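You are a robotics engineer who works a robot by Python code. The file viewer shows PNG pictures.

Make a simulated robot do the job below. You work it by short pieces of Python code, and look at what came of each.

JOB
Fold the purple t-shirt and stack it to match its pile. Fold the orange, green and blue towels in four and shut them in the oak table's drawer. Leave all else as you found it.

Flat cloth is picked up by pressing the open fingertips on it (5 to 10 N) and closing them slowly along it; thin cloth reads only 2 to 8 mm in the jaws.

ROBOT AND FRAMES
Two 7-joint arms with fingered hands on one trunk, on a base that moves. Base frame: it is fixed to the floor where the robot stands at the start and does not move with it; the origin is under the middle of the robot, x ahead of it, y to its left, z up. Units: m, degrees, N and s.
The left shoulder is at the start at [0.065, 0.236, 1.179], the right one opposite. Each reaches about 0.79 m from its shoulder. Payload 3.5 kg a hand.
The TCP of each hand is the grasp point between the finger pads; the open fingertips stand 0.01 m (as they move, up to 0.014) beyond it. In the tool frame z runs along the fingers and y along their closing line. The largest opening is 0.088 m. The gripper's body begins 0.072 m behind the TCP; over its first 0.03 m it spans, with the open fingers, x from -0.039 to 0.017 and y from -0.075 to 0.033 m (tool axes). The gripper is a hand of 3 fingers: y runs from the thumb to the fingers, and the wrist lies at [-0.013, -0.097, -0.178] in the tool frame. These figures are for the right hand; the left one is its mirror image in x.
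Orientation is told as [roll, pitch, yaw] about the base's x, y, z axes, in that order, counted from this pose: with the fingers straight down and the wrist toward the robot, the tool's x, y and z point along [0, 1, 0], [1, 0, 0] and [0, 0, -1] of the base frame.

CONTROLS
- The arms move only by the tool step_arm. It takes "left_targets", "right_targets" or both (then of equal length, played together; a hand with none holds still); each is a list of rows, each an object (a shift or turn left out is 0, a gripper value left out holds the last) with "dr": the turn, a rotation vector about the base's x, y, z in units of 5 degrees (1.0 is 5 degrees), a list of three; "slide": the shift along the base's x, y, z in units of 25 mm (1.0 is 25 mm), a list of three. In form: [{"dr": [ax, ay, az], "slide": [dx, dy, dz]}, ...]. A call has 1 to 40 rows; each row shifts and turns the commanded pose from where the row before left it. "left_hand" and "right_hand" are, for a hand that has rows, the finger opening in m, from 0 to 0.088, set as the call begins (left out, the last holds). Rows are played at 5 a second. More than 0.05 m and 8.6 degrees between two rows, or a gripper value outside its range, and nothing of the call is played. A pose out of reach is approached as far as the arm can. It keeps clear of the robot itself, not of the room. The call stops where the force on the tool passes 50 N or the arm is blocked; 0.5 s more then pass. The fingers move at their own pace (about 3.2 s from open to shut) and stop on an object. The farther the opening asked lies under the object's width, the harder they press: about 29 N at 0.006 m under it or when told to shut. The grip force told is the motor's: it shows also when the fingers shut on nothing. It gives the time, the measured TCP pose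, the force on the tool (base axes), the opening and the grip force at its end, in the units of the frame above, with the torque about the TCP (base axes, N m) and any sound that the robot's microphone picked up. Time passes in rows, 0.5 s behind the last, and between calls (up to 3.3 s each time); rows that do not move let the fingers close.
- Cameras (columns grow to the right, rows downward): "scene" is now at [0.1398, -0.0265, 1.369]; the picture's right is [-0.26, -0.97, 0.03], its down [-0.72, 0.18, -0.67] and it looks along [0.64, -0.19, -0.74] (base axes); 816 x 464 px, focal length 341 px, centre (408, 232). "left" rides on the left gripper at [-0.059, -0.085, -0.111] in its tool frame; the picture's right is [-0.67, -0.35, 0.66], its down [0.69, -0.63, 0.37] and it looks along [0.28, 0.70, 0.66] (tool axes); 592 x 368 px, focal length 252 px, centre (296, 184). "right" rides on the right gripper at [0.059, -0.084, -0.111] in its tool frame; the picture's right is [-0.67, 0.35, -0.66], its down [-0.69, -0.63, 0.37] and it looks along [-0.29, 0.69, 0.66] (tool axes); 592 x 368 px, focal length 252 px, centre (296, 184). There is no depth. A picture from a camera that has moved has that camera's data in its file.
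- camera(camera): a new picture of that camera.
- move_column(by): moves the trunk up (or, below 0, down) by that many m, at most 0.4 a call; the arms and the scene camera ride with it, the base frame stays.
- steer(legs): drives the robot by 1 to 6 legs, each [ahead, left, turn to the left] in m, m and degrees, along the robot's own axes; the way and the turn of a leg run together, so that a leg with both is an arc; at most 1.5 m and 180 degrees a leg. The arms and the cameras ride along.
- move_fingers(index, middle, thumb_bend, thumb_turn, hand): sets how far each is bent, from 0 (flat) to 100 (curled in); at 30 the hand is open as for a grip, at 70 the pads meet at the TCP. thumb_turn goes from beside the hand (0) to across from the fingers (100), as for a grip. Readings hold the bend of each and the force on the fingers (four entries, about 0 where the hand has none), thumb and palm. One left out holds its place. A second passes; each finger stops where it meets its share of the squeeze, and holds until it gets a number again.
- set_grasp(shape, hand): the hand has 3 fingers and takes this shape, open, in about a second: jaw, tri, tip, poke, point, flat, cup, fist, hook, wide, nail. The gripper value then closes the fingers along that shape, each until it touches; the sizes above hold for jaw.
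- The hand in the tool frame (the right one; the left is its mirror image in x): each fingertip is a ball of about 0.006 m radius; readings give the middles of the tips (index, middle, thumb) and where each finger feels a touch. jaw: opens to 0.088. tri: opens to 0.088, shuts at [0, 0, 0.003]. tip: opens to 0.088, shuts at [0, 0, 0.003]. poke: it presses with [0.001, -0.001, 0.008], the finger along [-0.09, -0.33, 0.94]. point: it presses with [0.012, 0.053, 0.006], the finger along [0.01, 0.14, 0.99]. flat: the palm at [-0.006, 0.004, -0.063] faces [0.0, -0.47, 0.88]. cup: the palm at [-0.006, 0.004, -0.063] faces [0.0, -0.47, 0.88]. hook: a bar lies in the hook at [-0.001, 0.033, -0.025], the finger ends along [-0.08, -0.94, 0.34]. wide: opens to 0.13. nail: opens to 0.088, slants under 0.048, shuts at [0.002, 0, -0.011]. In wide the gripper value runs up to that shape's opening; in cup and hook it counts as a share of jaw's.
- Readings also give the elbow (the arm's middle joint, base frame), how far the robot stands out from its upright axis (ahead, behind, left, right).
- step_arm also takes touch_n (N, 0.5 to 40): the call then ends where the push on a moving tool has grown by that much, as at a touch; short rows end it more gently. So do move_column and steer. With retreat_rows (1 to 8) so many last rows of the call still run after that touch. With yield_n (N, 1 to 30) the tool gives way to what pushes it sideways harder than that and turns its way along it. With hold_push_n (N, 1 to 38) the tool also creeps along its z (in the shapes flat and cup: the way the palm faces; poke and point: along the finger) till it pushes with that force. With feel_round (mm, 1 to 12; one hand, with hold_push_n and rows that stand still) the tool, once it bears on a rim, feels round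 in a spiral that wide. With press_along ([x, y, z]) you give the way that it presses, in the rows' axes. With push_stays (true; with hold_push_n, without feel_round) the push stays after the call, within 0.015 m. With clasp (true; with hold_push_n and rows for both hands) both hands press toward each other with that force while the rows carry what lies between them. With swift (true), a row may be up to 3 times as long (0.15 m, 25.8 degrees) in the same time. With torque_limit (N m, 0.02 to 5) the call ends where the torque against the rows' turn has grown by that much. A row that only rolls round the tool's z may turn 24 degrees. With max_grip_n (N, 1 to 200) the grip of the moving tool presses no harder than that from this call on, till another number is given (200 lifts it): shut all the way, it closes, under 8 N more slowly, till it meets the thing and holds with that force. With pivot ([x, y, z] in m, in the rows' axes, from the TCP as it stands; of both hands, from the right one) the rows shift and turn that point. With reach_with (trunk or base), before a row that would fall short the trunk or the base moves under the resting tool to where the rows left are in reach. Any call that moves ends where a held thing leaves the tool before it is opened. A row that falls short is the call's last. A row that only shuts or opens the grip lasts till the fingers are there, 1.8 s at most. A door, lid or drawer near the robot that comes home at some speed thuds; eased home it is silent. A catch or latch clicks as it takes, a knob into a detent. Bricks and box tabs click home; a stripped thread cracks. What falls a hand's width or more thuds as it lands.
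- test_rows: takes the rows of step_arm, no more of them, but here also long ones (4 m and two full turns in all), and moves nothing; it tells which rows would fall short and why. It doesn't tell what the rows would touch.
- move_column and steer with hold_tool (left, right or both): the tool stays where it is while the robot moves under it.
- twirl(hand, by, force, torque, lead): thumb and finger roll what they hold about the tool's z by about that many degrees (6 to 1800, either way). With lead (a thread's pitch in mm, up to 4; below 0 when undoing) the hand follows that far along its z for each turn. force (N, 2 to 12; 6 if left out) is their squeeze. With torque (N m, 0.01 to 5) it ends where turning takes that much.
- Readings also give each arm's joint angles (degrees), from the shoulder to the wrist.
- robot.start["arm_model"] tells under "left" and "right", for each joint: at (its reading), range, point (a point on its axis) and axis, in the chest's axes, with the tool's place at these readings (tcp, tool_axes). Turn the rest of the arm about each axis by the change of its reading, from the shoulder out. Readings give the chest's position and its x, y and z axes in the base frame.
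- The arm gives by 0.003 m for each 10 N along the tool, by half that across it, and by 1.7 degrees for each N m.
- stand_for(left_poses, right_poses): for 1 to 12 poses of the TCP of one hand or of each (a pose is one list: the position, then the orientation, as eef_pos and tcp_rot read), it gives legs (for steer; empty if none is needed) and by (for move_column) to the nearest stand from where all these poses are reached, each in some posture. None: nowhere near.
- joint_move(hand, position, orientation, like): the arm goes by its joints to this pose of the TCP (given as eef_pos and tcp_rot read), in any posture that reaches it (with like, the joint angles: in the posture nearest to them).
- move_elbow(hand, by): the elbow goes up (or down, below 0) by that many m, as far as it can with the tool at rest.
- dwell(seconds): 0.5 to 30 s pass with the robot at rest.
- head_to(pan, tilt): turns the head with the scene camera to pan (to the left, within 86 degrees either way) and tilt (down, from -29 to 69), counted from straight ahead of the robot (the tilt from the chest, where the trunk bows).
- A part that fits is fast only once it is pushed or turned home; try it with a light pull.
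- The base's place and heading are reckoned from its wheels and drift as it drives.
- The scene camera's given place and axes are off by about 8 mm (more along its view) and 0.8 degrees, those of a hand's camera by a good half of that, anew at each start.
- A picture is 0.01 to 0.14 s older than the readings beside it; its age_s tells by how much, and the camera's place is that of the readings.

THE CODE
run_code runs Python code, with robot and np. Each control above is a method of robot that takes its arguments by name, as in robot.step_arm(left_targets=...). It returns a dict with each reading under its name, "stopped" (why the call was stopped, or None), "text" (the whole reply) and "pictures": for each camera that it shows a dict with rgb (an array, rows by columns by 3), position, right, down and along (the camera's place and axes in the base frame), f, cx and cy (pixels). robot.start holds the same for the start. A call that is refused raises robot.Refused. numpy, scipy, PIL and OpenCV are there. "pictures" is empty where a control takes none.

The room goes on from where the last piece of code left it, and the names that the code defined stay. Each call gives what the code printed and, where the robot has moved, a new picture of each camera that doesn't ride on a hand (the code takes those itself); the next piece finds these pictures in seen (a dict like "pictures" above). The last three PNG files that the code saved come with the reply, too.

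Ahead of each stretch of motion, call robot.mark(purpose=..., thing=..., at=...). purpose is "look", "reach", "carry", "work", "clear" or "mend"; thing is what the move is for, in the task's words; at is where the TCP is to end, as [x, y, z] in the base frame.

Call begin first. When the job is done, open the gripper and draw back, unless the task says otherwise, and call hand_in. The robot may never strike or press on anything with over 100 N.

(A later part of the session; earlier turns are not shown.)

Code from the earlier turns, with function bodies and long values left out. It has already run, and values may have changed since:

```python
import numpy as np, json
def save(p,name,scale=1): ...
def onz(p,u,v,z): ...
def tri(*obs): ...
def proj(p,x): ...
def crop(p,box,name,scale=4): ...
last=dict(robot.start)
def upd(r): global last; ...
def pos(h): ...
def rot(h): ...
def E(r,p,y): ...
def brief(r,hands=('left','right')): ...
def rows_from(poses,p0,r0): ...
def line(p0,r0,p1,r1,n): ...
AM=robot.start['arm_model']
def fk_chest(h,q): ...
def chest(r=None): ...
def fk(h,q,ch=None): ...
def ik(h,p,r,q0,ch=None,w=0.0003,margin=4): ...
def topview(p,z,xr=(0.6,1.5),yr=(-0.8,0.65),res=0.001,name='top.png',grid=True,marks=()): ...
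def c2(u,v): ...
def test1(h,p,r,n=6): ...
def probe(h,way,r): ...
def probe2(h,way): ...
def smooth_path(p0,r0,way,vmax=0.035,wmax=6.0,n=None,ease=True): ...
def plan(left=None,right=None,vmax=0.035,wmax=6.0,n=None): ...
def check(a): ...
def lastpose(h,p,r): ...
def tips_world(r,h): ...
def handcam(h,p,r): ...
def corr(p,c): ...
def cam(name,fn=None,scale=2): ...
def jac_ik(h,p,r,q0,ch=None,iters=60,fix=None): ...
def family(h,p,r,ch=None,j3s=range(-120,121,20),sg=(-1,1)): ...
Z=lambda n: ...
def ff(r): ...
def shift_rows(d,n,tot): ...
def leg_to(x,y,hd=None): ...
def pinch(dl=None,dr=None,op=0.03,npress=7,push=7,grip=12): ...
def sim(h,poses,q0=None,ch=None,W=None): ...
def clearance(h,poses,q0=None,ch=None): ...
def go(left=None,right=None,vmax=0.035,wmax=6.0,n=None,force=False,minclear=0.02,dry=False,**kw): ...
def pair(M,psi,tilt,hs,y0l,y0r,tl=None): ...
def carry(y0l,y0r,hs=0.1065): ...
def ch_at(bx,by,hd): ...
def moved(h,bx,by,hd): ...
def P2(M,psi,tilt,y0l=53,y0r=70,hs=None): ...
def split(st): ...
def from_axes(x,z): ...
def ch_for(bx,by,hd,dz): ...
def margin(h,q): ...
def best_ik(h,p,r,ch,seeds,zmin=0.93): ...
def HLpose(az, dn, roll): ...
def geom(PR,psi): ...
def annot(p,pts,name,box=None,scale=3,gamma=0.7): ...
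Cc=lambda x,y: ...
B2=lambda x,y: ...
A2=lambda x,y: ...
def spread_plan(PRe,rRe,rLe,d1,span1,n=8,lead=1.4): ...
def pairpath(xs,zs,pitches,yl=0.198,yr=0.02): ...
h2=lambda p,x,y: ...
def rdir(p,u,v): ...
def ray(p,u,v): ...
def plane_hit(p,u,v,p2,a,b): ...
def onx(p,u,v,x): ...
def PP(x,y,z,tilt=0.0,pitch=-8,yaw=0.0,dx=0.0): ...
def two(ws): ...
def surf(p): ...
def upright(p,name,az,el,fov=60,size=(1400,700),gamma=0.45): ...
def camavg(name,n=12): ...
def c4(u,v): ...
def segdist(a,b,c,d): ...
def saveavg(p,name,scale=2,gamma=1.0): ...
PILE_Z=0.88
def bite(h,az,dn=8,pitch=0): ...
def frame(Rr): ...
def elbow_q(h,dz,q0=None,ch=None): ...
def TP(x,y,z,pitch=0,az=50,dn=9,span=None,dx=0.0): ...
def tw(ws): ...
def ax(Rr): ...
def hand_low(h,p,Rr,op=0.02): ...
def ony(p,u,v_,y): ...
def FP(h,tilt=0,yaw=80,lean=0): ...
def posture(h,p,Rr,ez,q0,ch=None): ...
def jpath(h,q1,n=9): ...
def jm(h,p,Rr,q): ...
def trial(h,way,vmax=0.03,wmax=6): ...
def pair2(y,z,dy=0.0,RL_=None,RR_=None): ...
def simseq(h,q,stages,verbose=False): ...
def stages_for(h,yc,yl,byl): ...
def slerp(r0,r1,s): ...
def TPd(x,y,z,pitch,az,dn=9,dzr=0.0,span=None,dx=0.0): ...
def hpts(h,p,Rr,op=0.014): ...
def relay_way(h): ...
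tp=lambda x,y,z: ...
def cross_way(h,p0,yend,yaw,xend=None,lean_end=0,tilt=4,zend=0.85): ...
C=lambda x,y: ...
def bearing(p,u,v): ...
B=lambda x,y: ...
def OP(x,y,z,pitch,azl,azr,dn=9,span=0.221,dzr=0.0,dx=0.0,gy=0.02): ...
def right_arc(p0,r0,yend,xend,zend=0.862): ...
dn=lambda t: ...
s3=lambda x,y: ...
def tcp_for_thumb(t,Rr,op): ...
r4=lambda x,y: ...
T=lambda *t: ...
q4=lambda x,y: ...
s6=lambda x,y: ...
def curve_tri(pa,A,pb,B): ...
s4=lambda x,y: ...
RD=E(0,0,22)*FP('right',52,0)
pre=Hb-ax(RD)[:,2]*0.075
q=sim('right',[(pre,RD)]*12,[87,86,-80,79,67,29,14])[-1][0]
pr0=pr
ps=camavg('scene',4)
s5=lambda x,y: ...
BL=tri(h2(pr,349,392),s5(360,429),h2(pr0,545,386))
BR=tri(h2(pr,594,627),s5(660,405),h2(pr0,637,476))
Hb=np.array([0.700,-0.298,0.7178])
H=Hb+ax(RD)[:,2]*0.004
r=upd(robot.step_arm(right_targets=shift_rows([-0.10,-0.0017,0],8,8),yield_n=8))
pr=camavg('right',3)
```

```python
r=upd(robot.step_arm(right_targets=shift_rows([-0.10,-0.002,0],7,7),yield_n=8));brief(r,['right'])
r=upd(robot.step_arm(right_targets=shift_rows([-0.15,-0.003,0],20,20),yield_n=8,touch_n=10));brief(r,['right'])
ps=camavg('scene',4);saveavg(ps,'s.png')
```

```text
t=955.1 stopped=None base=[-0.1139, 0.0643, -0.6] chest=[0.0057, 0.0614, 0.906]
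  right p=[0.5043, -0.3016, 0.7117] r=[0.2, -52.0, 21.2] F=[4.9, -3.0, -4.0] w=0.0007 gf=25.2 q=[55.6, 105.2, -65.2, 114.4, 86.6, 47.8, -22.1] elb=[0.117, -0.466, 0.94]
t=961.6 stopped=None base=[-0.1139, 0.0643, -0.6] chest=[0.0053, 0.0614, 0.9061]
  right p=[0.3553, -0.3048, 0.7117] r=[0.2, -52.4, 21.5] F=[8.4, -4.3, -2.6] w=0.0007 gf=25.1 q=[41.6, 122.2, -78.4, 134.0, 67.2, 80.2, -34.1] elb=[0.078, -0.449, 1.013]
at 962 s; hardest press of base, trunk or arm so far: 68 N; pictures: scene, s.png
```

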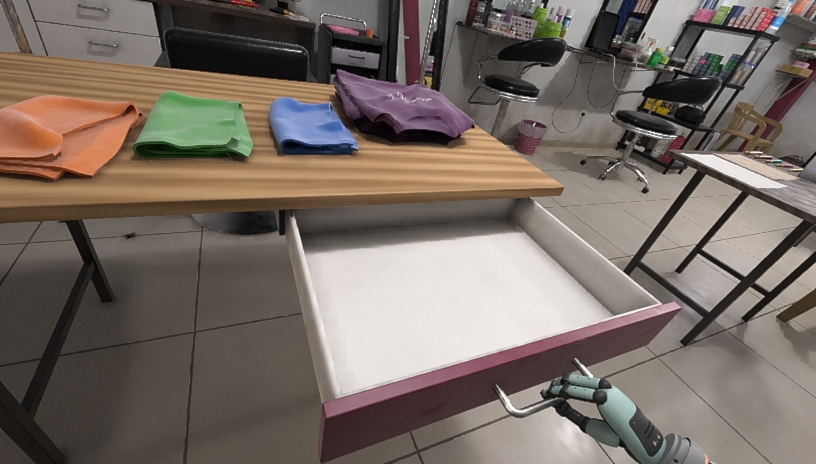

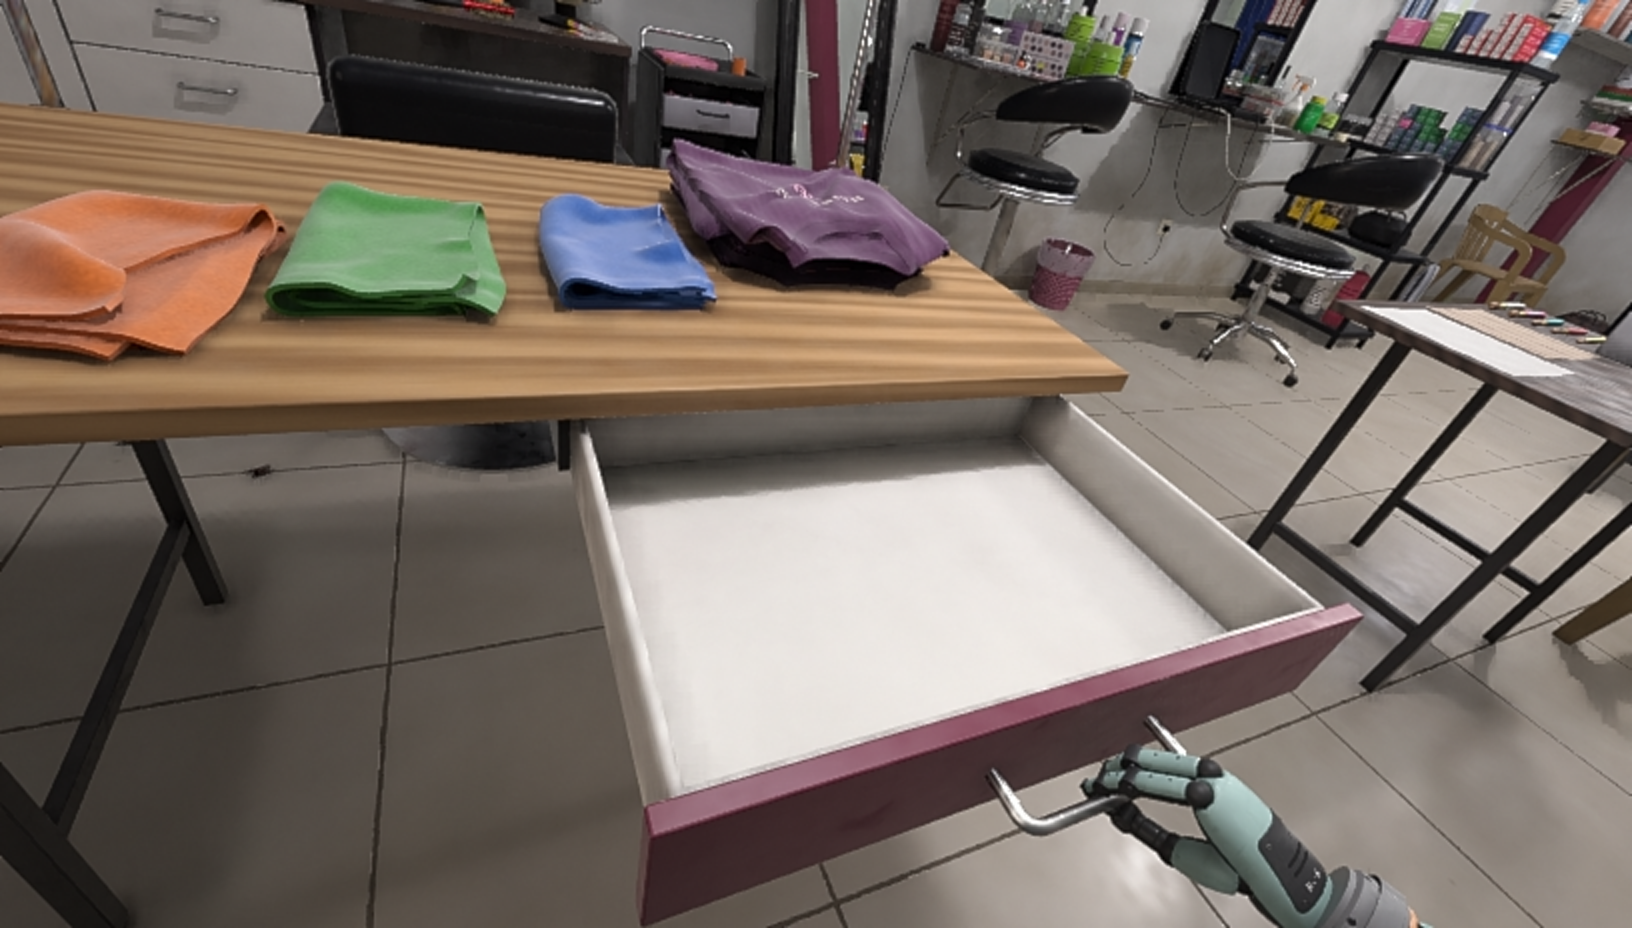

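```python
f=lambda u,v,z:onz(ps,u/2,v/2,z).round(3).tolist()
print('front top outer',f(651,835,0.771),f(1362,615,0.771),'inner',f(645,806,0.771),f(1345,604,0.771))
print('front bottom',onx(ps,642/2,922/2,0.38).round(3),onx(ps,1295/2,690/2,0.388).round(3))
for z in (0.76,0.765): print('wall tops',z,'left',f(582,425,z),f(680,790,z),f(668,797,z),'right',f(1060,400,z),f(1318,608,z))
for z in (0.684,0.69): print('floor',z,f(607,468,z),f(1020,435,z),f(1225,627,z),f(690,760,z))
print('pile',f(668,215,0.81),f(700,265,0.81),f(790,287,0.805),f(915,283,0.805))
print('blue',f(565,309,0.803),f(716,305,0.803),'green',f(280,317,0.803),f(495,318,0.803),'orange',f(105,358,0.803),f(183,353,0.803))
annot(ps,[],'s.png',box=(260,180,700,464),scale=4,gamma=1.4)
```

```text
front top outer [0.376, -0.023, 0.771] [0.394, -0.589, 0.771] inner [0.39, -0.022, 0.771] [0.407, -0.585, 0.771]
front bottom [ 0.38  -0.024  0.67 ] [ 0.388 -0.573  0.687]
wall tops 0.76 left [0.729, -0.03, 0.76] [0.399, -0.042, 0.76] [0.397, -0.035, 0.76] right [0.744, -0.561, 0.76] [0.415, -0.573, 0.76]
wall tops 0.765 left [0.721, -0.029, 0.765] [0.397, -0.041, 0.765] [0.395, -0.034, 0.765] right [0.736, -0.552, 0.765] [0.412, -0.564, 0.765]
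floor 0.684 [0.768, -0.057, 0.684] [0.783, -0.565, 0.684] [0.461, -0.573, 0.684] [0.456, -0.066, 0.684]
floor 0.69 [0.76, -0.056, 0.69] [0.775, -0.557, 0.69] [0.458, -0.564, 0.69] [0.453, -0.065, 0.69]
pile [1.154, -0.184, 0.81] [0.977, -0.185, 0.81] [0.936, -0.283, 0.805] [0.969, -0.471, 0.805]
blue [0.862, -0.029, 0.803] [0.883, -0.18, 0.803] green [0.833, 0.184, 0.803] [0.839, 0.031, 0.803] orange [0.765, 0.267, 0.803] [0.773, 0.229, 0.803]
at 962 s; hardest press of base, trunk or arm so far: 68 N; pictures: s.png
```

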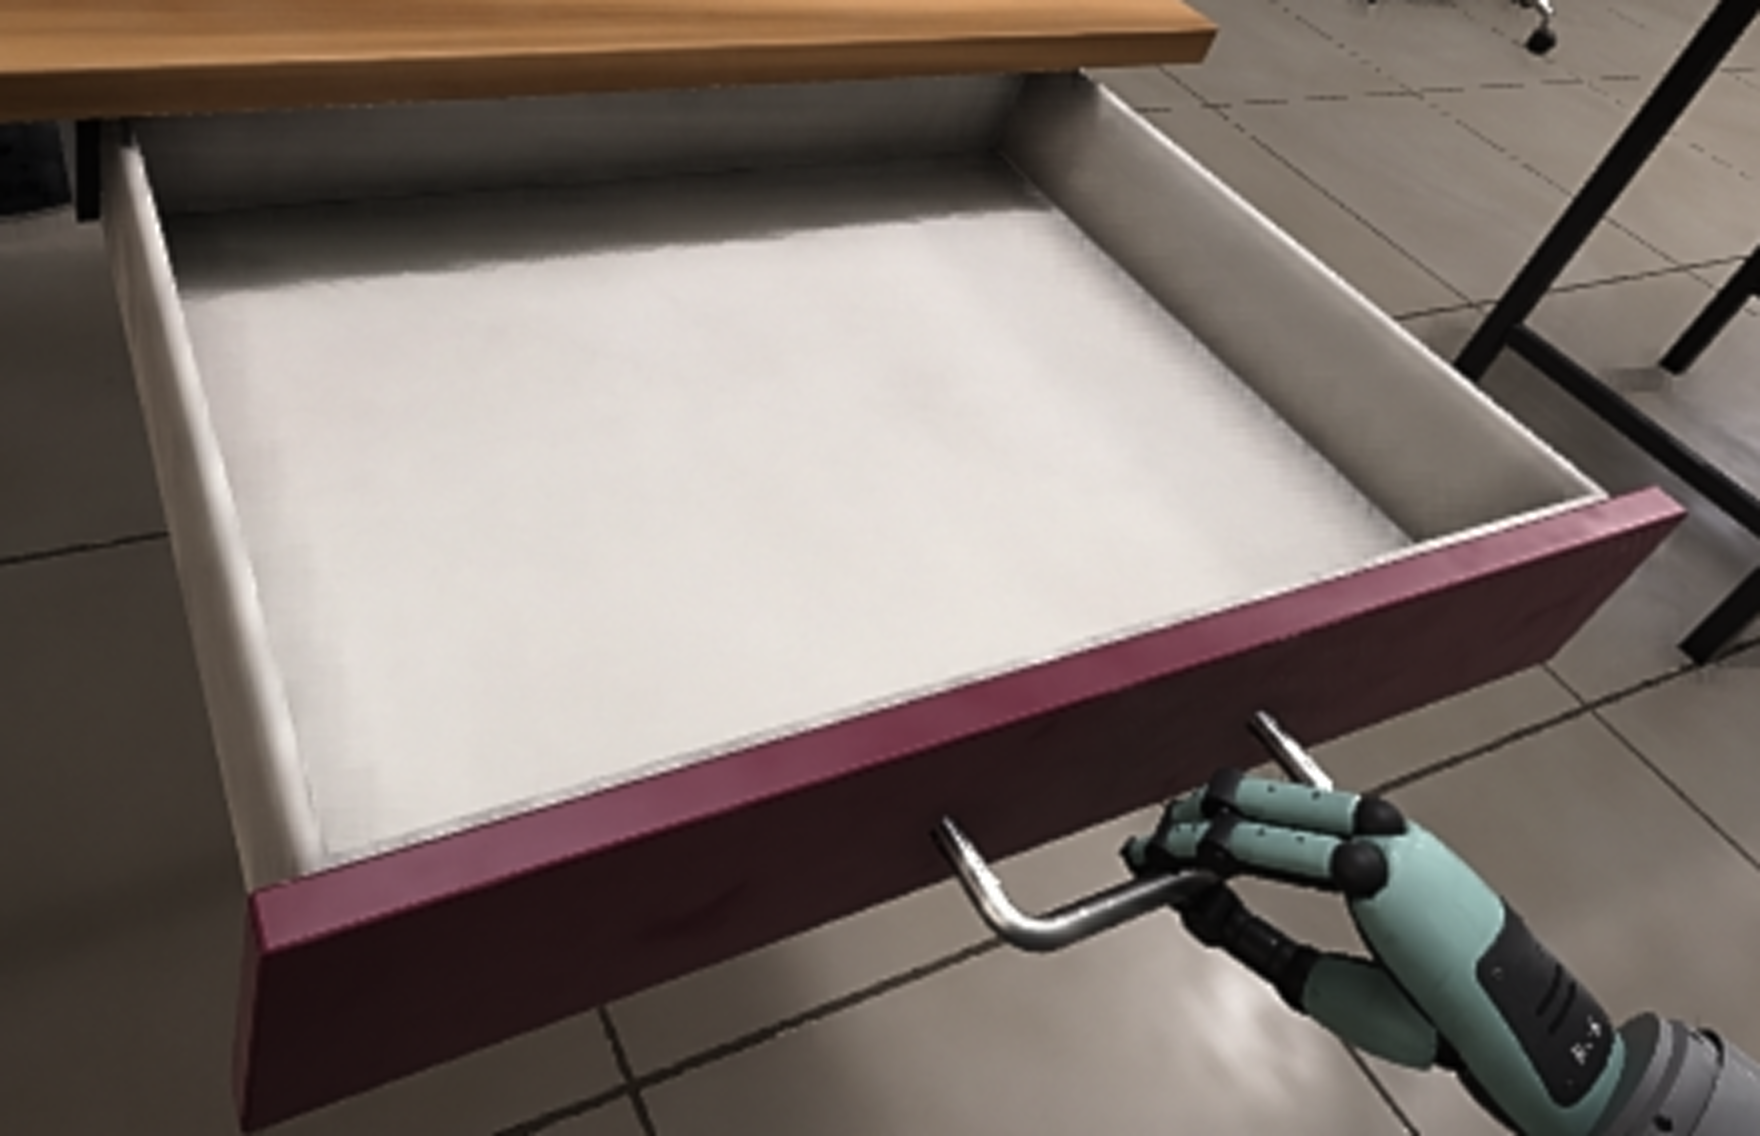

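```python
def surf(p):
    x,y=p[0],p[1]
    if 0.88<x<1.31 and -0.56<y<-0.19: return PILE_Z
    if 0.65<x<1.48 and -0.70<y<0.59: return 0.802
    if 0.32<x<=0.65 and -0.65<y<0.04: return 0.771
    return 0.0
SL=FP('left',12,88,4);SR=FP('right',0,85,-4)
bx,by=0.43,0.18;ch=ch_for(bx,by,0,-0.052)
gl=np.array([1.06,-0.045,0.815]);gr=np.array([0.90,-0.045,0.815])
px,py=-0.005,-0.30;ch2=ch_for(px,py,0,-0.052);sh=np.array([px-bx,py-by,0])
Q={}
for h,g,Rr,seed,ez in (('left',gl,SL,[128,38,-72,53,136,-78,-23],1.02),('right',gr,SR,[110,85,-55,120,120,-65,15],1.03)):
    q,e,err=posture(h,g+[0,0,0.10],Rr,ez,seed,ch);Q[h]=q;print(h,q.round(0),e.round(3),round(err,4))
    top=g+[0,-0.03,0.20];p2=top+sh
    xx=p2[0]
    st=[(ch,g+[0,0,0.1],Rr,[(g,Rr)]),(ch,g,Rr,[(top,Rr)]),(ch2,p2,Rr,[(np.array([xx,-0.53,0.82]),Rr)]),(ch2,np.array([xx,-0.53,0.82]),Rr,[(np.array([xx,-0.40,0.71]),Rr)])]
    for x in simseq(h,q,st): print('    ',x)
```

```text
left [143.  10. -84.  33. 148. -71. -20.] [0.852 0.278 1.018] 0.0001
     (np.float64(0.119), 18, np.float64(0.0002), array([135.,  14., -90.,  49., 138., -54., -21.]), array([0.877, 0.305, 0.983]))
     (np.float64(0.124), 9, np.float64(0.0246), array([152.,   2., -81.,  15., 154., -80., -21.]), array([0.812, 0.238, 1.045]))
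     (np.float64(0.155), 9, np.float64(0.0207), array([137.,  12., -92.,  47., 142., -54., -22.]), array([ 0.437, -0.183,  0.988]))
     (np.float64(0.056), 23, np.float64(0.0002), array([ 127.,   36., -101.,   81.,  128.,  -33.,  -25.]), array([ 0.465, -0.052,  0.967]))
right [ 154.  100. -100.  115.  164.  -90.  -13.] [ 0.695 -0.312  1.028] 0.0002
     (np.float64(0.143), 1, np.float64(0.0003), array([ 143.,  103., -106.,  124.,  151.,  -72.,  -24.]), array([ 0.691, -0.322,  1.007]))
     (np.float64(0.145), 0, np.float64(0.0212), array([167., 100., -99., 109., 164., -99.,  -2.]), array([ 0.681, -0.311,  1.042]))
     (np.float64(0.181), 0, np.float64(0.0188), array([ 148.,  103., -111.,  124.,  152.,  -73.,  -25.]), array([ 0.252, -0.802,  1.01 ]))
     (np.float64(0.071), 14, np.float64(0.0), array([ 138.,   75., -116.,  129.,  120.,  -35.,  -11.]), array([ 0.372, -0.722,  1.024]))
at 962 s; hardest press of base, trunk or arm so far: 68 N; pictures: none, as the robot has not moved
```

```python
def seqtest(bx,by,gl,gr,SL,SR,TL,TR,dtop,px,py,y0,y1,ezl=1.0,ezr=0.99,xoff=0.0):
    ch=ch_for(bx,by,0,-0.052);ch2=ch_for(px,py,0,-0.052);sh=np.array([px-bx,py-by,0]);Q={}
    for h,g,Rr,Rt,seed,ez in (('left',gl,SL,TL,[128,38,-72,53,136,-78,-23],ezl),('right',gr,SR,TR,[110,85,-55,120,120,-65,15],ezr)):
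        q,e,err=posture(h,g+[0,0,0.10],Rr,ez,seed,ch);Q[h]=q;print(h,q.round(0),e.round(3),round(err,4))
        top=g+dtop;p2=top+sh;xx=p2[0]+xoff
        st=[(ch,g+[0,0,0.1],Rr,[(g,Rr)]),(ch,g,Rr,[(top,Rt)]),(ch2,p2,Rt,[(np.array([xx,y0,0.82]),Rt)]),(ch2,np.array([xx,y0,0.82]),Rt,[(np.array([xx,y1,0.71]),Rr)])]
        for x in simseq(h,q,st): print('    ',float(x[0]),x[1],float(x[2]),x[3],x[4])
    return Q
SL=FP('left',12,88,4);SR=FP('right',4,80,-4);TL=FP('left',15,88,4);TR=FP('right',6,80,6)
Q=seqtest(0.44,0.175,gl,gr,SL,SR,TL,TR,np.array([-0.03,0.02,0.15]),0.04,-0.33,-0.53,-0.40)
```

```text
left [137.  12. -67.  42. 129. -76. -11.] [0.878 0.292 1.002] 0.0
     0.088 34 0.0002 [127.  15. -73.  55. 118. -63. -10.] [0.899 0.316 0.952]
     0.095 29 0.0002 [141.  21. -68.  56. 128. -76.  -2.] [0.878 0.329 1.035]
     0.134 30 0.0 [128.  24. -76.  73. 111. -58.   2.] [ 0.506 -0.148  0.967]
     0.056 43 0.0002 [112.  44. -79.  96. 102. -48.  -3.] [ 0.507 -0.021  0.907]
right [107. 101. -45. 120. 159. -92.   1.] [ 0.708 -0.329  0.991] 0.0
     0.119 7 0.0 [ 93. 106. -50. 130. 144. -71. -13.] [ 0.687 -0.338  0.983]
     0.113 0 0.0017 [ 85. 101. -11. 121. 164. -90.   5.] [ 0.701 -0.336  0.977]
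     0.162 0 0.0004 [ 75. 118. -37. 138. 154. -50. -34.] [ 0.236 -0.84   1.015]
     0.058 1 0.0001 [ 87.  68. -54. 140.  98. -75.  33.] [ 0.43  -0.77   0.863]
at 962 s; hardest press of base, trunk or arm so far: 68 N; pictures: none, as the robot has not moved
```

```python
def seqtest(b,gl,gr,SL,SR,TL,TR,dtop,pl_,y0,y1,ezl=1.0,ezr=0.99,xn=0.48,verbose=True):
    ch=ch_for(*b,-0.052);ch2=ch_for(*pl_,-0.052);Q={};out=[]
    Rd=E(0,0,pl_[2]-b[2])
    for h,g,Rr,Rt,seed,ez in (('left',gl,SL,TL,[128,38,-72,53,136,-78,-23],ezl),('right',gr,SR,TR,[110,85,-55,120,120,-65,15],ezr)):
        q,e,err=posture(h,g+[0,0,0.10],Rr,ez,seed,ch);Q[h]=q
        top=g+dtop;p2=Rd.apply(top-[b[0],b[1],0])+[pl_[0],pl_[1],0];xx=xn+(g[0]-gr[0])
        st=[(ch,g+[0,0,0.1],Rr,[(g,Rr)]),(ch,g,Rr,[(top,Rt)]),(ch2,p2,Rd*Rt,[(np.array([xx,y0,0.82]),Rt)]),(ch2,np.array([xx,y0,0.82]),Rt,[(np.array([xx,y1,0.71]),Rr)])]
        o=simseq(h,q,st);out.append((h,[round(float(x[0]),3) for x in o],[x[1] for x in o],float(max(x[2] for x in o))))
        if verbose:
            print(h,q.round(0),e.round(3),round(err,4),'at place',p2.round(3))
            for x in o: print('    ',float(x[0]),x[1],float(x[2]),x[3],x[4])
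    if not verbose: print(b,pl_,out)
    return Q
SR=FP('right',4,72,-4);TR=FP('right',6,72,4)
for b,pl_ in (((0.40,0.21,-18),(0.0,-0.22,-18)),((0.38,0.22,-25),(-0.02,-0.20,-25)),((0.42,0.20,-12),(0.0,-0.27,-12))):
    seqtest(b,gl,gr,SL,SR,TL,TR,np.array([-0.02,0.02,0.15]),pl_,-0.53,-0.40,verbose=False)
```

```text
(0.4, 0.21, -18) (0.0, -0.22, -18) [('left', [0.089, 0.096, 0.127, 0.056], [41, 34, 35, 46], 0.0002), ('right', [0.076, 0.081, 0.165, 0.066], [18, 13, 14, 24], 0.0002)]
(0.38, 0.22, -25) (-0.02, -0.2, -25) [('left', [0.091, 0.098, 0.128, 0.056], [41, 36, 37, 48], 0.0002), ('right', [0.093, 0.099, 0.164, 0.06], [18, 14, 15, 25], 0.0003)]
(0.42, 0.2, -12) (0.0, -0.27, -12) [('left', [0.088, 0.095, 0.124, 0.056], [39, 33, 34, 47], 0.0002), ('right', [0.088, 0.092, 0.165, 0.07], [16, 11, 13, 20], 0.0003)]
at 962 s; hardest press of base, trunk or arm so far: 68 N; pictures: none, as the robot has not moved
```

```python
B=(0.38,0.22,-22);PB=(-0.01,-0.21,-22)
Q=seqtest(B,gl,gr,SL,SR,TL,TR,np.array([-0.02,0.02,0.15]),PB,-0.53,-0.40,ezr=1.0)
def to_now(p,Rr,b):
    x,y,hd=last['robot x, y, heading'];Rd=E(0,0,hd-b[2])
    return Rd.apply(np.array(p)-[b[0],b[1],0])+[x,y,0],Rd*Rr
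rl=to_now(gl+[0,0,0.11],SL,B);rr=to_now(gr+[0,0,0.11],SR,B);print(rl[0],rr[0])
pR=pos('right');back=[(pR-ax(RD)[:,2]*0.035,RD),(pR-ax(RD)[:,2]*0.04+[-0.005,-0.01,0.09],E(0,0,22)*FP('right',45,0))]
o=sim('right',smooth_path(pR,rot('right'),back,0.02,5));qb=o[-1][0];print(qb.round(0),o[-1][3])
for s in np.linspace(0,1,9):
    pp,Rm,pts,_=fk('right',qb+(Q['right']-qb)*s,None);print(pp.round(2),pts[3].round(2),pts[5].round(2))
print([a.round(2).tolist() for a,b,c in jpath('left',Q['left'],5)])
```

```text
left [130.  44. -72.  60. 125. -74.  -3.] [0.91  0.311 1.001] 0.0 at place [ 0.65  -0.455  0.965]
     0.09 40 0.0002 [120.  46. -75.  70. 115. -61.  -3.] [0.925 0.329 0.954]
     0.096 35 0.0002 [135.  48. -72.  67. 126. -78.   2.] [0.904 0.333 1.029]
     0.13 36 0.0002 [124.  38. -78.  67. 109. -59.   4.] [ 0.523 -0.146  0.963]
     0.056 47 0.0002 [109.  60. -80.  94.  98. -46.   4.] [ 0.539 -0.016  0.917]
right [126.  59. -64.  88. 149. -93.  -6.] [ 0.646 -0.275  0.999] 0.0 at place [ 0.49  -0.455  0.965]
     0.103 17 0.0002 [113.  60. -65.  97. 136. -81. -11.] [ 0.643 -0.293  0.947]
     0.109 13 0.0003 [126.  63. -59.  92. 151. -88.  -5.] [ 0.631 -0.284  1.007]
     0.165 13 0.0002 [103.  73. -57. 102. 143. -76. -23.] [ 0.189 -0.764  0.931]
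     0.07 24 0.0002 [105.  53. -71. 109. 113. -65.  -0.] [ 0.273 -0.708  0.896]
[0.6159103  0.06568642 0.925     ] [0.46694137 0.00730614 0.925     ]
[ 66. 147. -92. 138.  57.  63.   1.] 0.0174802860989139
[ 0.33 -0.33  0.81] [-0.02 -0.39  1.09] [ 0.16 -0.42  0.86]
[ 0.39 -0.34  0.78] [ 0.01 -0.43  1.05] [ 0.21 -0.42  0.85]
[ 0.44 -0.32  0.76] [ 0.05 -0.45  1.01] [ 0.28 -0.4   0.84]
[ 0.49 -0.29  0.75] [ 0.1  -0.46  0.98] [ 0.34 -0.38  0.86]
[ 0.53 -0.24  0.76] [ 0.15 -0.45  0.96] [ 0.4  -0.33  0.88]
[ 0.54 -0.18  0.78] [ 0.2  -0.43  0.95] [ 0.45 -0.28  0.92]
[ 0.54 -0.11  0.81] [ 0.25 -0.4   0.95] [ 0.48 -0.22  0.97]
[ 0.51 -0.05  0.86] [ 0.29 -0.36  0.97] [ 0.49 -0.15  1.03]
[0.47 0.01 0.9 ] [ 0.32 -0.3   0.99] [ 0.48 -0.08  1.09]
[[0.41, 0.21, 0.95], [0.47, 0.18, 0.95], [0.53, 0.14, 0.94], [0.58, 0.1, 0.93], [0.62, 0.06, 0.9]]
at 962 s; hardest press of base, trunk or arm so far: 68 N; pictures: none, as the robot has not moved
```

```python
qR,eR,err=posture('right',rr[0]+[0,0,0.01],rr[1],1.01,Q['right'])
qL,eL,err=posture('left',rl[0]+[0,0,0.01],rl[1],1.01,Q['left'])
up=[(pR-ax(RD)[:,2]*0.032,RD),(np.array([0.335,-0.31,0.80]),E(0,0,22)*FP('right',42,0)),(np.array([0.43,-0.27,0.93]),E(0,0,26)*FP('right',25,0))]
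pz=smooth_path(pR,rot('right'),up,0.02,5);o=sim('right',pz);qb=o[-1][0];print(qb.round(0),max(x[3] for x in o))
print([ (x[0].round(0)[[1,3,5]].tolist()) for x in o[::3]])
print(trial('right',up))
for s in np.linspace(0,1,7):
    pp,Rm,pts,_=fk('right',qb+(qR-qb)*s,None);print(pp.round(2),pts[3].round(2),pts[5].round(2))
print([p_.round(3).tolist() for p_,_ in pz[:10]])
```

```text
[104. 129. -60. 124. -70.  38. 168.] 0.02075900214563345
[[124.0, 134.0, 83.0], [134.0, 138.0, 82.0], [147.0, 142.0, 46.0], [147.0, 138.0, 13.0], [142.0, 135.0, 26.0], [132.0, 127.0, 35.0]]
right hand would fall short: row 5, 6, 7, 8 (row 5: joint 2, 4 at its end (1 is at the shoulder); short by 0.013 m and 2.0 degrees; another posture of the arm reaches the last pose; with reach_with the robot looks for a place from
[ 0.43 -0.27  0.93] [ 0.02 -0.45  1.01] [ 0.29 -0.35  1.05]
[ 0.48 -0.2   1.02] [ 0.08 -0.46  1.  ] [ 0.33 -0.34  1.06]
[ 0.54 -0.19  1.09] [ 0.14 -0.45  0.99] [ 0.38 -0.31  1.06]
[ 0.6  -0.19  1.08] [ 0.19 -0.43  0.99] [ 0.41 -0.27  1.08]
[ 0.62 -0.14  1.01] [ 0.25 -0.4   0.99] [ 0.45 -0.21  1.09]
[ 0.56 -0.06  0.95] [ 0.29 -0.35  1.  ] [ 0.47 -0.15  1.1 ]
[0.47 0.01 0.93] [ 0.32 -0.3   1.01] [ 0.47 -0.08  1.12]
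[[0.344, -0.309, 0.718], [0.334, -0.313, 0.726], [0.332, -0.314, 0.736], [0.332, -0.314, 0.751], [0.333, -0.313, 0.769], [0.334, -0.311, 0.787], [0.335, -0.31, 0.804], [0.339, -0.307, 0.821], [0.344, -0.304, 0.836], [0.352, -0.301, 0.852]]
at 962 s; hardest press of base, trunk or arm so far: 68 N; pictures: scene
```

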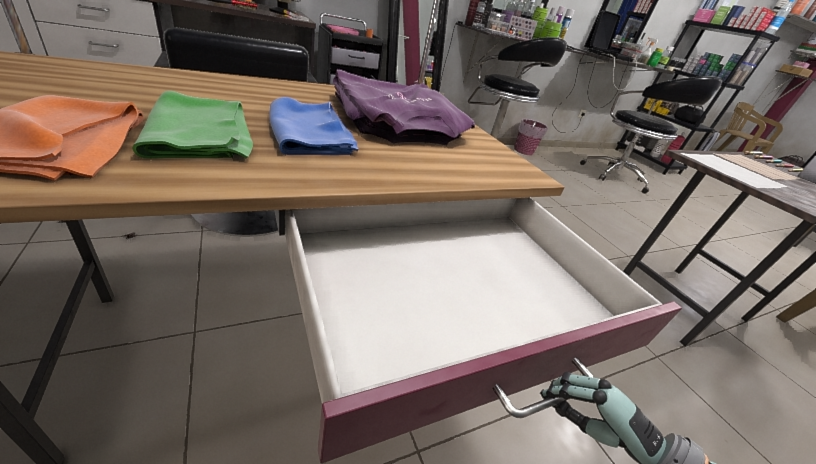

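```python
best=[]
for y1,t1,dy in ((40,40,0.0),(55,35,0.0),(55,25,0.02),(70,30,0.02),(45,30,-0.03)):
    up=[(pR-ax(RD)[:,2]*0.03,E(0,0,27)*FP('right',50,0)),(np.array([0.338,-0.315+dy,0.79]),E(0,0,y1)*FP('right',t1,0)),(np.array([0.40,-0.24+dy,0.88]),E(0,0,y1+20)*FP('right',t1/2,0)),(np.array([0.45,-0.12,0.93]),slerp(E(0,0,y1+20)*FP('right',t1/2,0),rr[1],0.7))]
    pz=smooth_path(pR,rot('right'),up,0.02,5);o=sim('right',pz);qb=o[-1][0]
    print(y1,t1,qb.round(0),round(max(x[3] for x in o),4),[ (x[0].round(0)[[1,3,4,5]].tolist()) for x in o[::4]])
    print('   ',trial('right',up)[:150])
```

```text
40 40 [  5. 147.  28.  90. -23.  73.  88.] 0.0001 [[124.0, 133.0, 63.0, 81.0], [138.0, 130.0, 51.0, 77.0], [147.0, 124.0, 33.0, 65.0], [147.0, 115.0, 16.0, 59.0], [147.0, 105.0, 2.0, 64.0], [147.0, 94.0, -14.0, 70.0]]
    every row is in reach
55 35 [  1. 147.  33.  87. -26.  78.  84.] 0.0001 [[125.0, 133.0, 63.0, 81.0], [134.0, 129.0, 50.0, 78.0], [141.0, 120.0, 31.0, 78.0], [147.0, 112.0, 17.0, 81.0], [147.0, 102.0, 3.0, 78.0], [147.0, 95.0, -9.0, 78.0], [147.0, 88.0, -22.0, 78.0]]
    every row is in reach
55 25 [ -0. 147.  35.  86. -29.  79.  85.] 0.0002 [[125.0, 133.0, 63.0, 81.0], [135.0, 131.0, 52.0, 75.0], [146.0, 125.0, 38.0, 69.0], [147.0, 119.0, 16.0, 65.0], [147.0, 108.0, 2.0, 71.0], [147.0, 97.0, -10.0, 75.0], [147.0, 88.0, -25.0, 78.0]]
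    every row is in reach
70 30 [ -4. 147.  38.  83. -30.  84.  80.] 0.0001 [[125.0, 133.0, 63.0, 81.0], [133.0, 129.0, 50.0, 78.0], [137.0, 121.0, 32.0, 77.0], [139.0, 113.0, 14.0, 81.0], [142.0, 105.0, 0.0, 87.0], [147.0, 95.0, -7.0, 90.0], [147.0, 89.0, -16.0, 85.0], [147.0, 83.0, -30.0, 84.0]]
    every row is in reach
45 30 [  2. 147.  31.  88. -26.  75.  88.] 0.0002 [[124.0, 133.0, 63.0, 81.0], [136.0, 129.0, 51.0, 77.0], [147.0, 119.0, 35.0, 76.0], [147.0, 112.0, 13.0, 69.0], [147.0, 103.0, 1.0, 72.0], [147.0, 97.0, -8.0, 74.0], [147.0, 91.0, -20.0, 75.0]]
    every row is in reach
at 962 s; hardest press of base, trunk or arm so far: 68 N; pictures: scene
```

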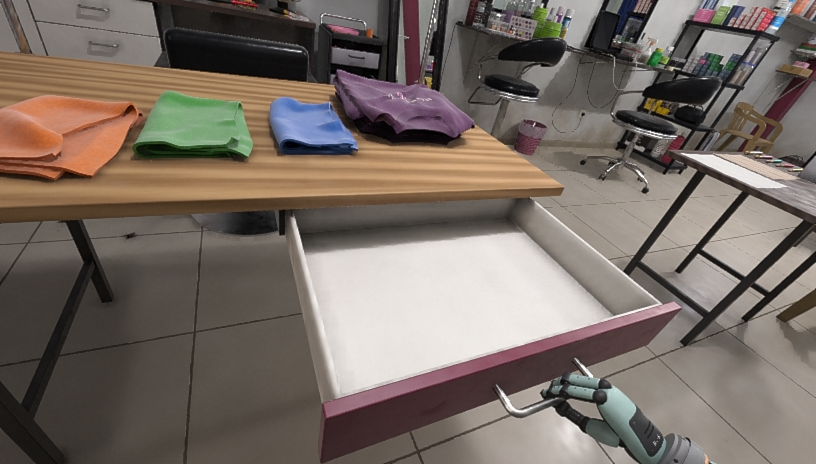

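```python
p=camavg('scene',3);saveavg(p,'s0.png')
print(qR,rr,qL,rl)
```

```text
[130.03570436  59.58751248 -64.89366086  86.67254541 151.44009006
 -95.33839888  -3.7669822 ] (array([0.46694137, 0.00730614, 0.925     ]), Rotation.from_matrix(array([[-0.05533057, -0.99608283, -0.06897485],
                            [ 0.99730965, -0.05846105,  0.04422401],
                            [-0.04808312, -0.06634235,  0.9966377 ]]))) [133.09205592  44.52363553 -71.63693373  60.13624333 126.7337957
 -77.00633641  -1.26001748] (array([0.6159103 , 0.06568642, 0.925     ]), Rotation.from_matrix(array([[ 0.38196885,  0.89742122, -0.22075995],
                            [-0.92108849,  0.38917931, -0.01163862],
                            [ 0.07547047,  0.20778504,  0.97525873]])))
at 962 s; hardest press of base, trunk or arm so far: 68 N; pictures: s0.png
```

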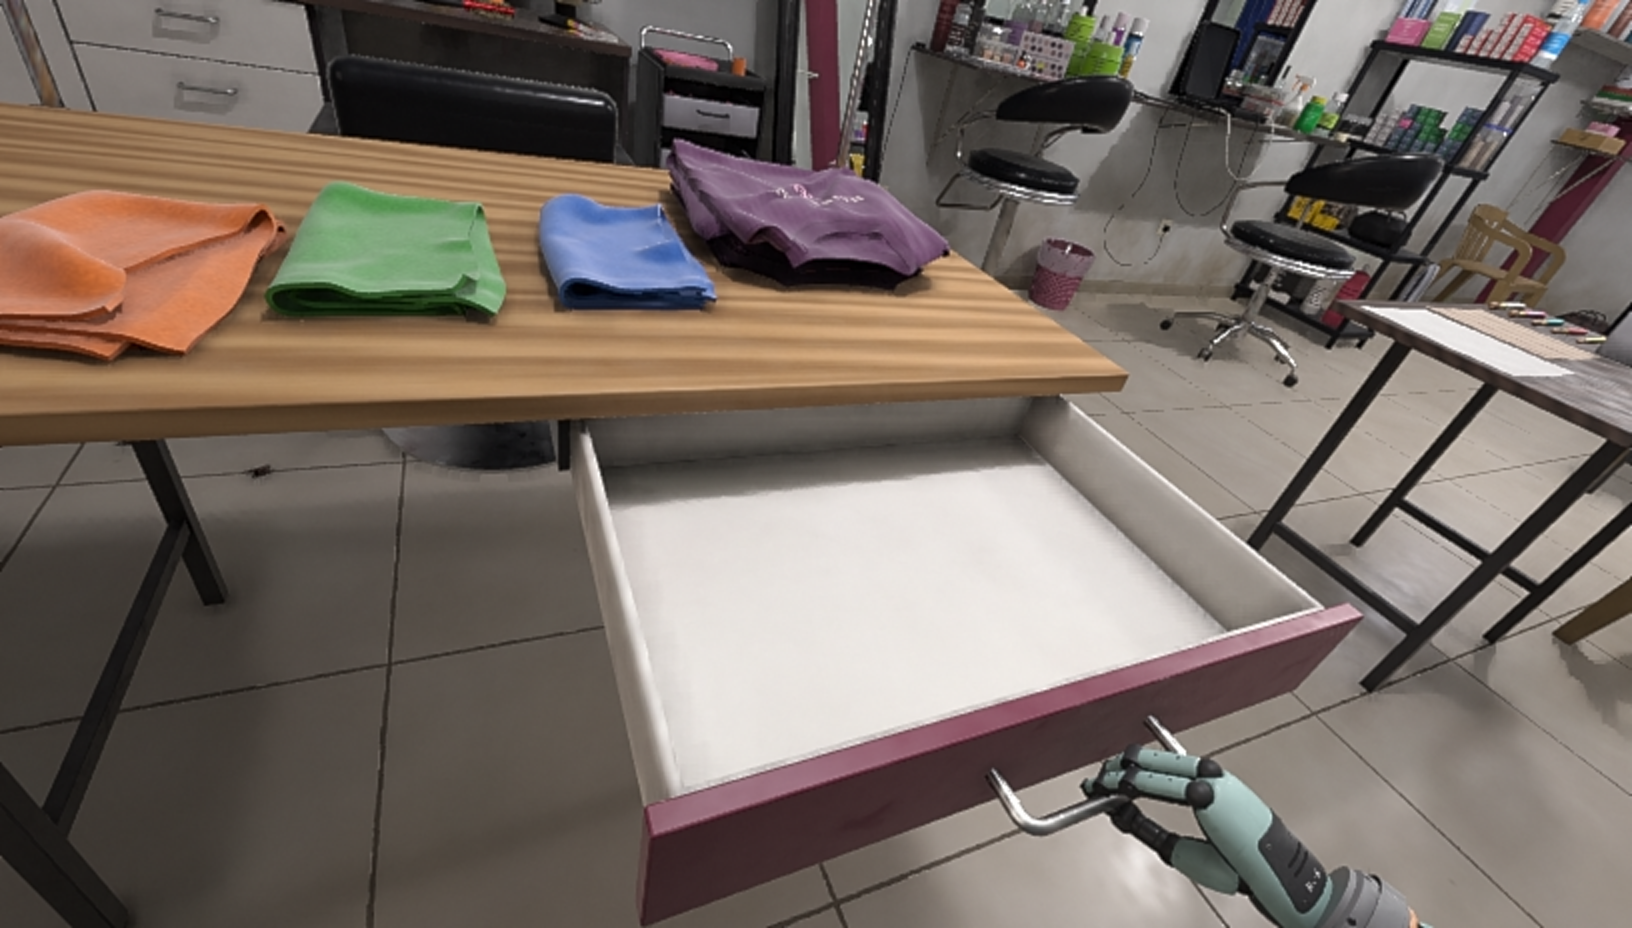

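```python
pR=pos('right')
up=[(pR-ax(RD)[:,2]*0.03,E(0,0,24)*FP('right',50,0)),(np.array((0.335,-0.315,0.80)),E(0,0,35)*FP('right',42,0)),(np.array((0.36,-0.28,0.90)),E(0,0,50)*FP('right',28,0))]
pz=smooth_path(pos('right'),rot('right'),up,0.03,6)
o=sim('right',pz)
for (p_,r_),x in zip(pz,o): print(p_.round(3),x[0].round(0),x[1].round(3),round(x[3],4))
print(trial('right',up))
q0=o[-1][0]
for s in np.linspace(0,1,11):
    pp,Rm,pts,_=fk('right',q0+(qR-q0)*s,None);print(round(s,1),pp.round(3),pts[3].round(3),pts[5].round(3),Rm[:,2].round(2))
print(AM['right']['range'])
```

```text
[ 0.34  -0.311  0.72 ] [ 40. 126. -80. 134.  63.  82. -31.] [ 0.079 -0.442  1.028] 0.0
[ 0.333 -0.314  0.734] [ 40. 130. -80. 135.  61.  81. -26.] [ 0.074 -0.43   1.049] 0.0
[ 0.334 -0.315  0.754] [ 39. 136. -77. 135.  59.  78. -18.] [ 0.069 -0.412  1.074] 0.0001
[ 0.334 -0.315  0.779] [ 38. 143. -73. 133.  54.  77.  -8.] [ 0.064 -0.389  1.1  ] 0.0
[ 0.335 -0.315  0.804] [ 44. 147. -73. 131.  48.  72.   6.] [ 0.043 -0.376  1.114] 0.0001
[ 0.338 -0.312  0.827] [ 70. 147. -81. 130.  33.  55.  32.] [-0.018 -0.392  1.085] 0.0002
[ 0.343 -0.305  0.849] [ 79. 147. -78. 128.  19.  50.  51.] [-0.035 -0.399  1.07 ] 0.0002
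[ 0.349 -0.297  0.869] [ 77. 147. -71. 125.  13.  52.  60.] [-0.03  -0.396  1.076] 0.0002
[ 0.355 -0.288  0.886] [ 73. 147. -63. 123.  10.  54.  66.] [-0.021 -0.391  1.085] 0.0001
[ 0.36 -0.28  0.9 ] [ 70. 147. -57. 121.   7.  56.  70.] [-0.013 -0.387  1.092] 0.0
every row is in reach
0.0 [ 0.36 -0.28  0.9 ] [-0.013 -0.387  1.092] [ 0.261 -0.418  1.012] [ 0.3   0.36 -0.88]
0.1 [ 0.427 -0.291  0.93 ] [ 0.007 -0.417  1.062] [ 0.288 -0.42   1.002] [ 0.55  0.37 -0.75]
0.2 [ 0.484 -0.304  0.953] [ 0.035 -0.439  1.034] [ 0.319 -0.414  0.996] [ 0.7   0.32 -0.64]
0.3 [ 0.532 -0.312  0.961] [ 0.07  -0.452  1.008] [ 0.352 -0.4    0.994] [ 0.76  0.25 -0.6 ]
0.4 [ 0.57  -0.304  0.955] [ 0.109 -0.456  0.988] [ 0.385 -0.377  0.996] [ 0.74  0.2  -0.64]
0.5 [ 0.596 -0.274  0.94 ] [ 0.151 -0.45   0.974] [ 0.417 -0.345  1.005] [ 0.66  0.18 -0.73]
0.6 [ 0.605 -0.224  0.924] [ 0.194 -0.435  0.967] [ 0.445 -0.305  1.019] [ 0.52  0.19 -0.83]
0.7 [ 0.594 -0.161  0.914] [ 0.234 -0.411  0.968] [ 0.466 -0.257  1.039] [ 0.36  0.18 -0.92]
0.8 [ 0.563 -0.096  0.913] [ 0.27  -0.38   0.976] [ 0.479 -0.203  1.063] [ 0.2   0.14 -0.97]
0.9 [ 0.518 -0.038  0.92 ] [ 0.298 -0.341  0.99 ] [ 0.481 -0.144  1.09 ] [ 0.1   0.05 -0.99]
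1.0 [0.467 0.007 0.935] [ 0.319 -0.298  1.009] [ 0.473 -0.081  1.118] [ 0.07 -0.04 -1.  ]
[[-66.0, 170.0], [-23.0, 147.0], [-147.0, 147.0], [2.0, 144.0], [-164.0, 164.0], [-164.0, 164.0], [-172.0, 172.0]]
at 962 s; hardest press of base, trunk or arm so far: 68 N; pictures: scene
```

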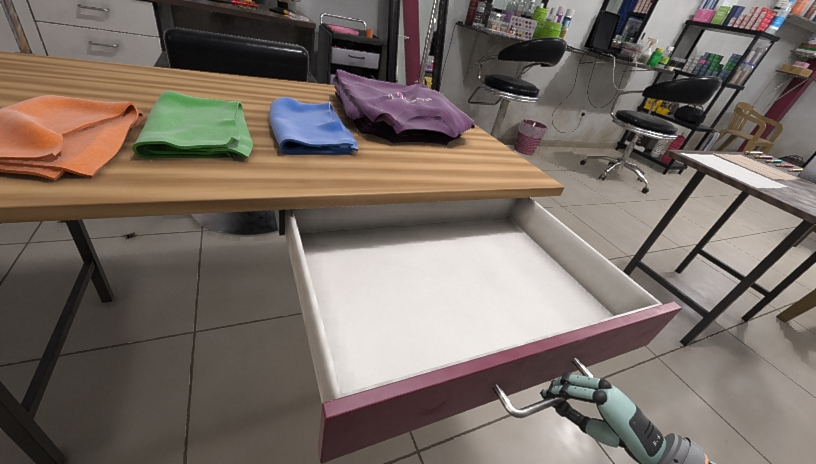

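```python
up=[(pR-ax(RD)[:,2]*0.03,E(0,0,24)*FP('right',50,0)),(np.array((0.335,-0.315,0.80)),E(0,0,33)*FP('right',43,0)),(np.array((0.35,-0.295,0.865)),E(0,0,42)*FP('right',35,0))]
robot.mark(purpose='clear',thing='drawer handle',at=[0.35,-0.295,0.865])
r=upd(robot.step_arm(right_targets=Z(3),right_hand=0.036));brief(r,['right'])
go(left=[rl],right=up,vmax=0.025,dry=True)
```

```text
t=964.4 stopped=None base=[-0.1139, 0.0643, -0.6] chest=[0.0038, 0.0628, 0.9063]
  right p=[0.3553, -0.3044, 0.7118] r=[0.7, -52.5, 20.9] F=[2.3, 1.0, 0.1] w=0.0355 gf=0.0 q=[41.6, 121.8, -78.4, 133.7, 67.4, 80.2, -33.7] elb=[0.079, -0.45, 1.011]
clear left 0.933 (12, np.float64(0.0)) end q [130.  44. -66.  61. 122. -79.   0.] elbow [0.354 0.342 0.995] maxerr 0.0
clear right 0.699 (0, np.float64(1.0)) end q [ 80. 147. -75. 128.  18.  47.  58.] elbow [-0.038 -0.397  1.07 ] maxerr 0.0002
right hand would fall short: row 10 (row 10: joint 2 at its end (1 is at the shoulder); short by 0.007 m and 1.0 degrees; another posture of the arm reaches the last pose; with reach_with the robot looks for a place from which the rows are in reach)
left fingertips at the last pose, as now bent (base frame): [[0.621, 0.045, 0.923], [0.633, 0.05, 0.926], [0.608, 0.086, 0.922]]
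right fingertips at the last pose, as now bent (base frame): [[0.36, -0.276, 0.879], [0.37, -0.286, 0.878], [0.334, -0.307, 0.852]]
rows 13 ok False
at 964 s; hardest press of base, trunk or arm so far: 68 N; pictures: scene
```

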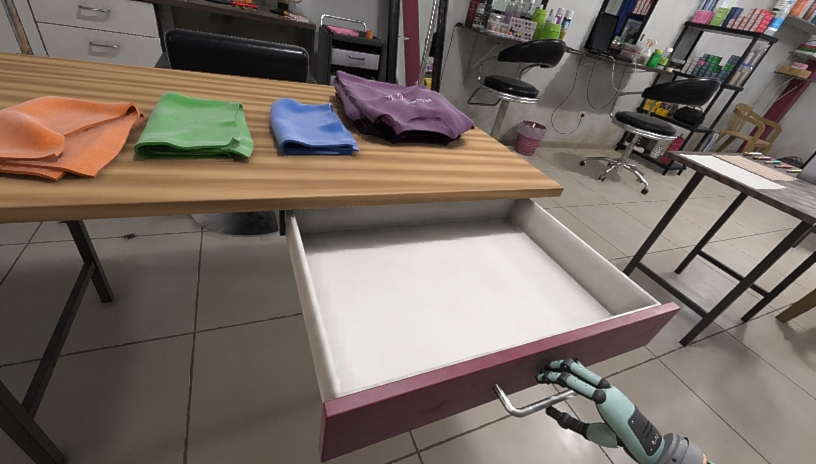

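```python
for a,b,c in [((0.338,-0.315,0.79),(55,35),((0.39,-0.26,0.87),70,22)),((0.338,-0.315,0.79),(45,38),((0.39,-0.28,0.87),58,28)),((0.338,-0.315,0.79),(40,40),((0.40,-0.30,0.865),50,33))]:
    up=[(pR-ax(RD)[:,2]*0.03,E(0,0,26)*FP('right',50,0)),(np.array(a),E(0,0,b[0])*FP('right',b[1],0)),(np.array(c[0]),E(0,0,c[1])*FP('right',c[2],0))]
    print(trial('right',up,0.025))
    pz=smooth_path(pos('right'),rot('right'),up,0.025,6);o=sim('right',pz);q0=o[-1][0];print(len(pz),q0.round(0))
    print([tuple(fk('right',q0+(qR-q0)*s,None)[0].round(2)) for s in np.linspace(0,1,7)].__repr__().replace('np.float64',''))
    print('  min gap',min(np.hypot(*(np.array([0.38,0.771])-hp[[0,2]])) if hp[2]>0.771 else 0.38-hp[0] for p_,r_ in pz[2:] for hp in hpts('right',p_,r_,0.036)))
```

```text
every row is in reach
14 [ 29. 147. -31. 106.  10.  78.  45.]
[((0.39), (-0.26), (0.87)), ((0.49), (-0.31), (0.93)), ((0.56), (-0.36), (0.94)), ((0.61), (-0.34), (0.91)), ((0.62), (-0.23), (0.89)), ((0.56), (-0.09), (0.9)), ((0.47), (0.01), (0.94))]
  min gap 0.028451211087755404
every row is in reach
12 [ 37. 147. -42. 111.  21.  71.  44.]
[((0.39), (-0.28), (0.87)), ((0.49), (-0.33), (0.91)), ((0.56), (-0.36), (0.91)), ((0.6), (-0.32), (0.88)), ((0.61), (-0.21), (0.87)), ((0.55), (-0.08), (0.89)), ((0.47), (0.01), (0.94))]
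  min gap 0.028175594177025354
every row is in reach
11 [ 37. 147. -47. 113.  32.  69.  37.]
[((0.4), (-0.3), (0.86)), ((0.49), (-0.35), (0.89)), ((0.55), (-0.37), (0.88)), ((0.6), (-0.32), (0.86)), ((0.6), (-0.2), (0.86)), ((0.55), (-0.08), (0.89)), ((0.47), (0.01), (0.94))]
  min gap 0.028132125221942694
at 964 s; hardest press of base, trunk or arm so far: 68 N; pictures: scene
```

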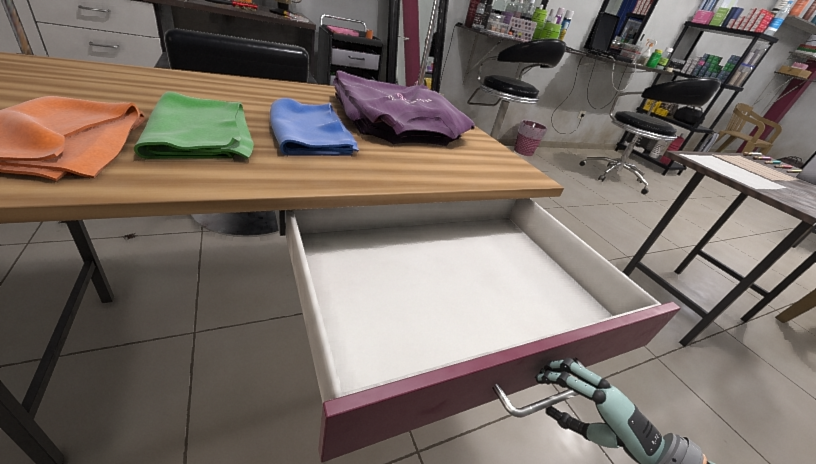

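```python
up=[(pR-ax(RD)[:,2]*0.03,E(0,0,26)*FP('right',50,0)),(np.array((0.338,-0.315,0.79)),E(0,0,55)*FP('right',35,0)),(np.array((0.39,-0.26,0.875)),E(0,0,70)*FP('right',22,0))]
robot.mark(purpose='clear',thing='drawer handle',at=[0.39,-0.26,0.875])
go(left=[(rl[0]+[0,0,0.01],rl[1])],right=up,vmax=0.025,left_hand=0.058)
robot.mark(purpose='reach',thing='blue towel',at=[0.467,0.007,0.935])
r=jm('right',rr[0]+[0,0,0.01],rr[1],qR)
brief(r)
```

```text
t=967.9 stopped=None base=[-0.1139, 0.0643, -0.6] chest=[0.0044, 0.0623, 0.9064]
  left p=[0.6161, 0.0652, 0.935] r=[12.0, -4.3, -67.5] F=[-1.9, 0.4, 1.0] w=0.0577 gf=0.0 q=[130.5, 43.7, -65.2, 60.3, 123.0, -81.0, 1.0] elb=[0.35, 0.34, 1.001]
  right p=[0.3882, -0.2591, 0.8775] r=[-0.2, -22.2, 70.5] F=[-0.7, 0.8, -0.1] w=0.0355 gf=0.0 q=[43.1, 137.9, -31.5, 106.9, -2.7, 72.6, 60.6] elb=[0.067, -0.396, 1.094]
t=971.1 stopped=None base=[-0.1139, 0.0643, -0.6] chest=[0.0062, 0.063, 0.9049]
  right p=[0.4678, 0.0076, 0.9352] r=[-3.7, 2.9, 93.0] F=[0.1, 0.1, 0.3] w=0.0355 gf=0.2 q=[129.7, 59.0, -62.9, 86.5, 151.2, -97.1, -1.9] elb=[0.316, -0.296, 1.008]
t=971.1 stopped=None base=[-0.1139, 0.0643, -0.6] chest=[0.0062, 0.063, 0.9049]
  left p=[0.6164, 0.0658, 0.9347] r=[12.0, -4.3, -67.5] F=[-0.4, 1.1, 1.3] w=0.0577 gf=0.0 q=[130.8, 43.9, -65.2, 60.6, 123.1, -81.2, 1.4] elb=[0.35, 0.34, 1.001]
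  right p=[0.4678, 0.0076, 0.9352] r=[-3.7, 2.9, 93.0] F=[0.1, 0.1, 0.3] w=0.0355 gf=0.2 q=[129.7, 59.0, -62.9, 86.5, 151.2, -97.1, -1.9] elb=[0.316, -0.296, 1.008]
at 971 s; hardest press of base, trunk or arm so far: 68 N; pictures: scene
```

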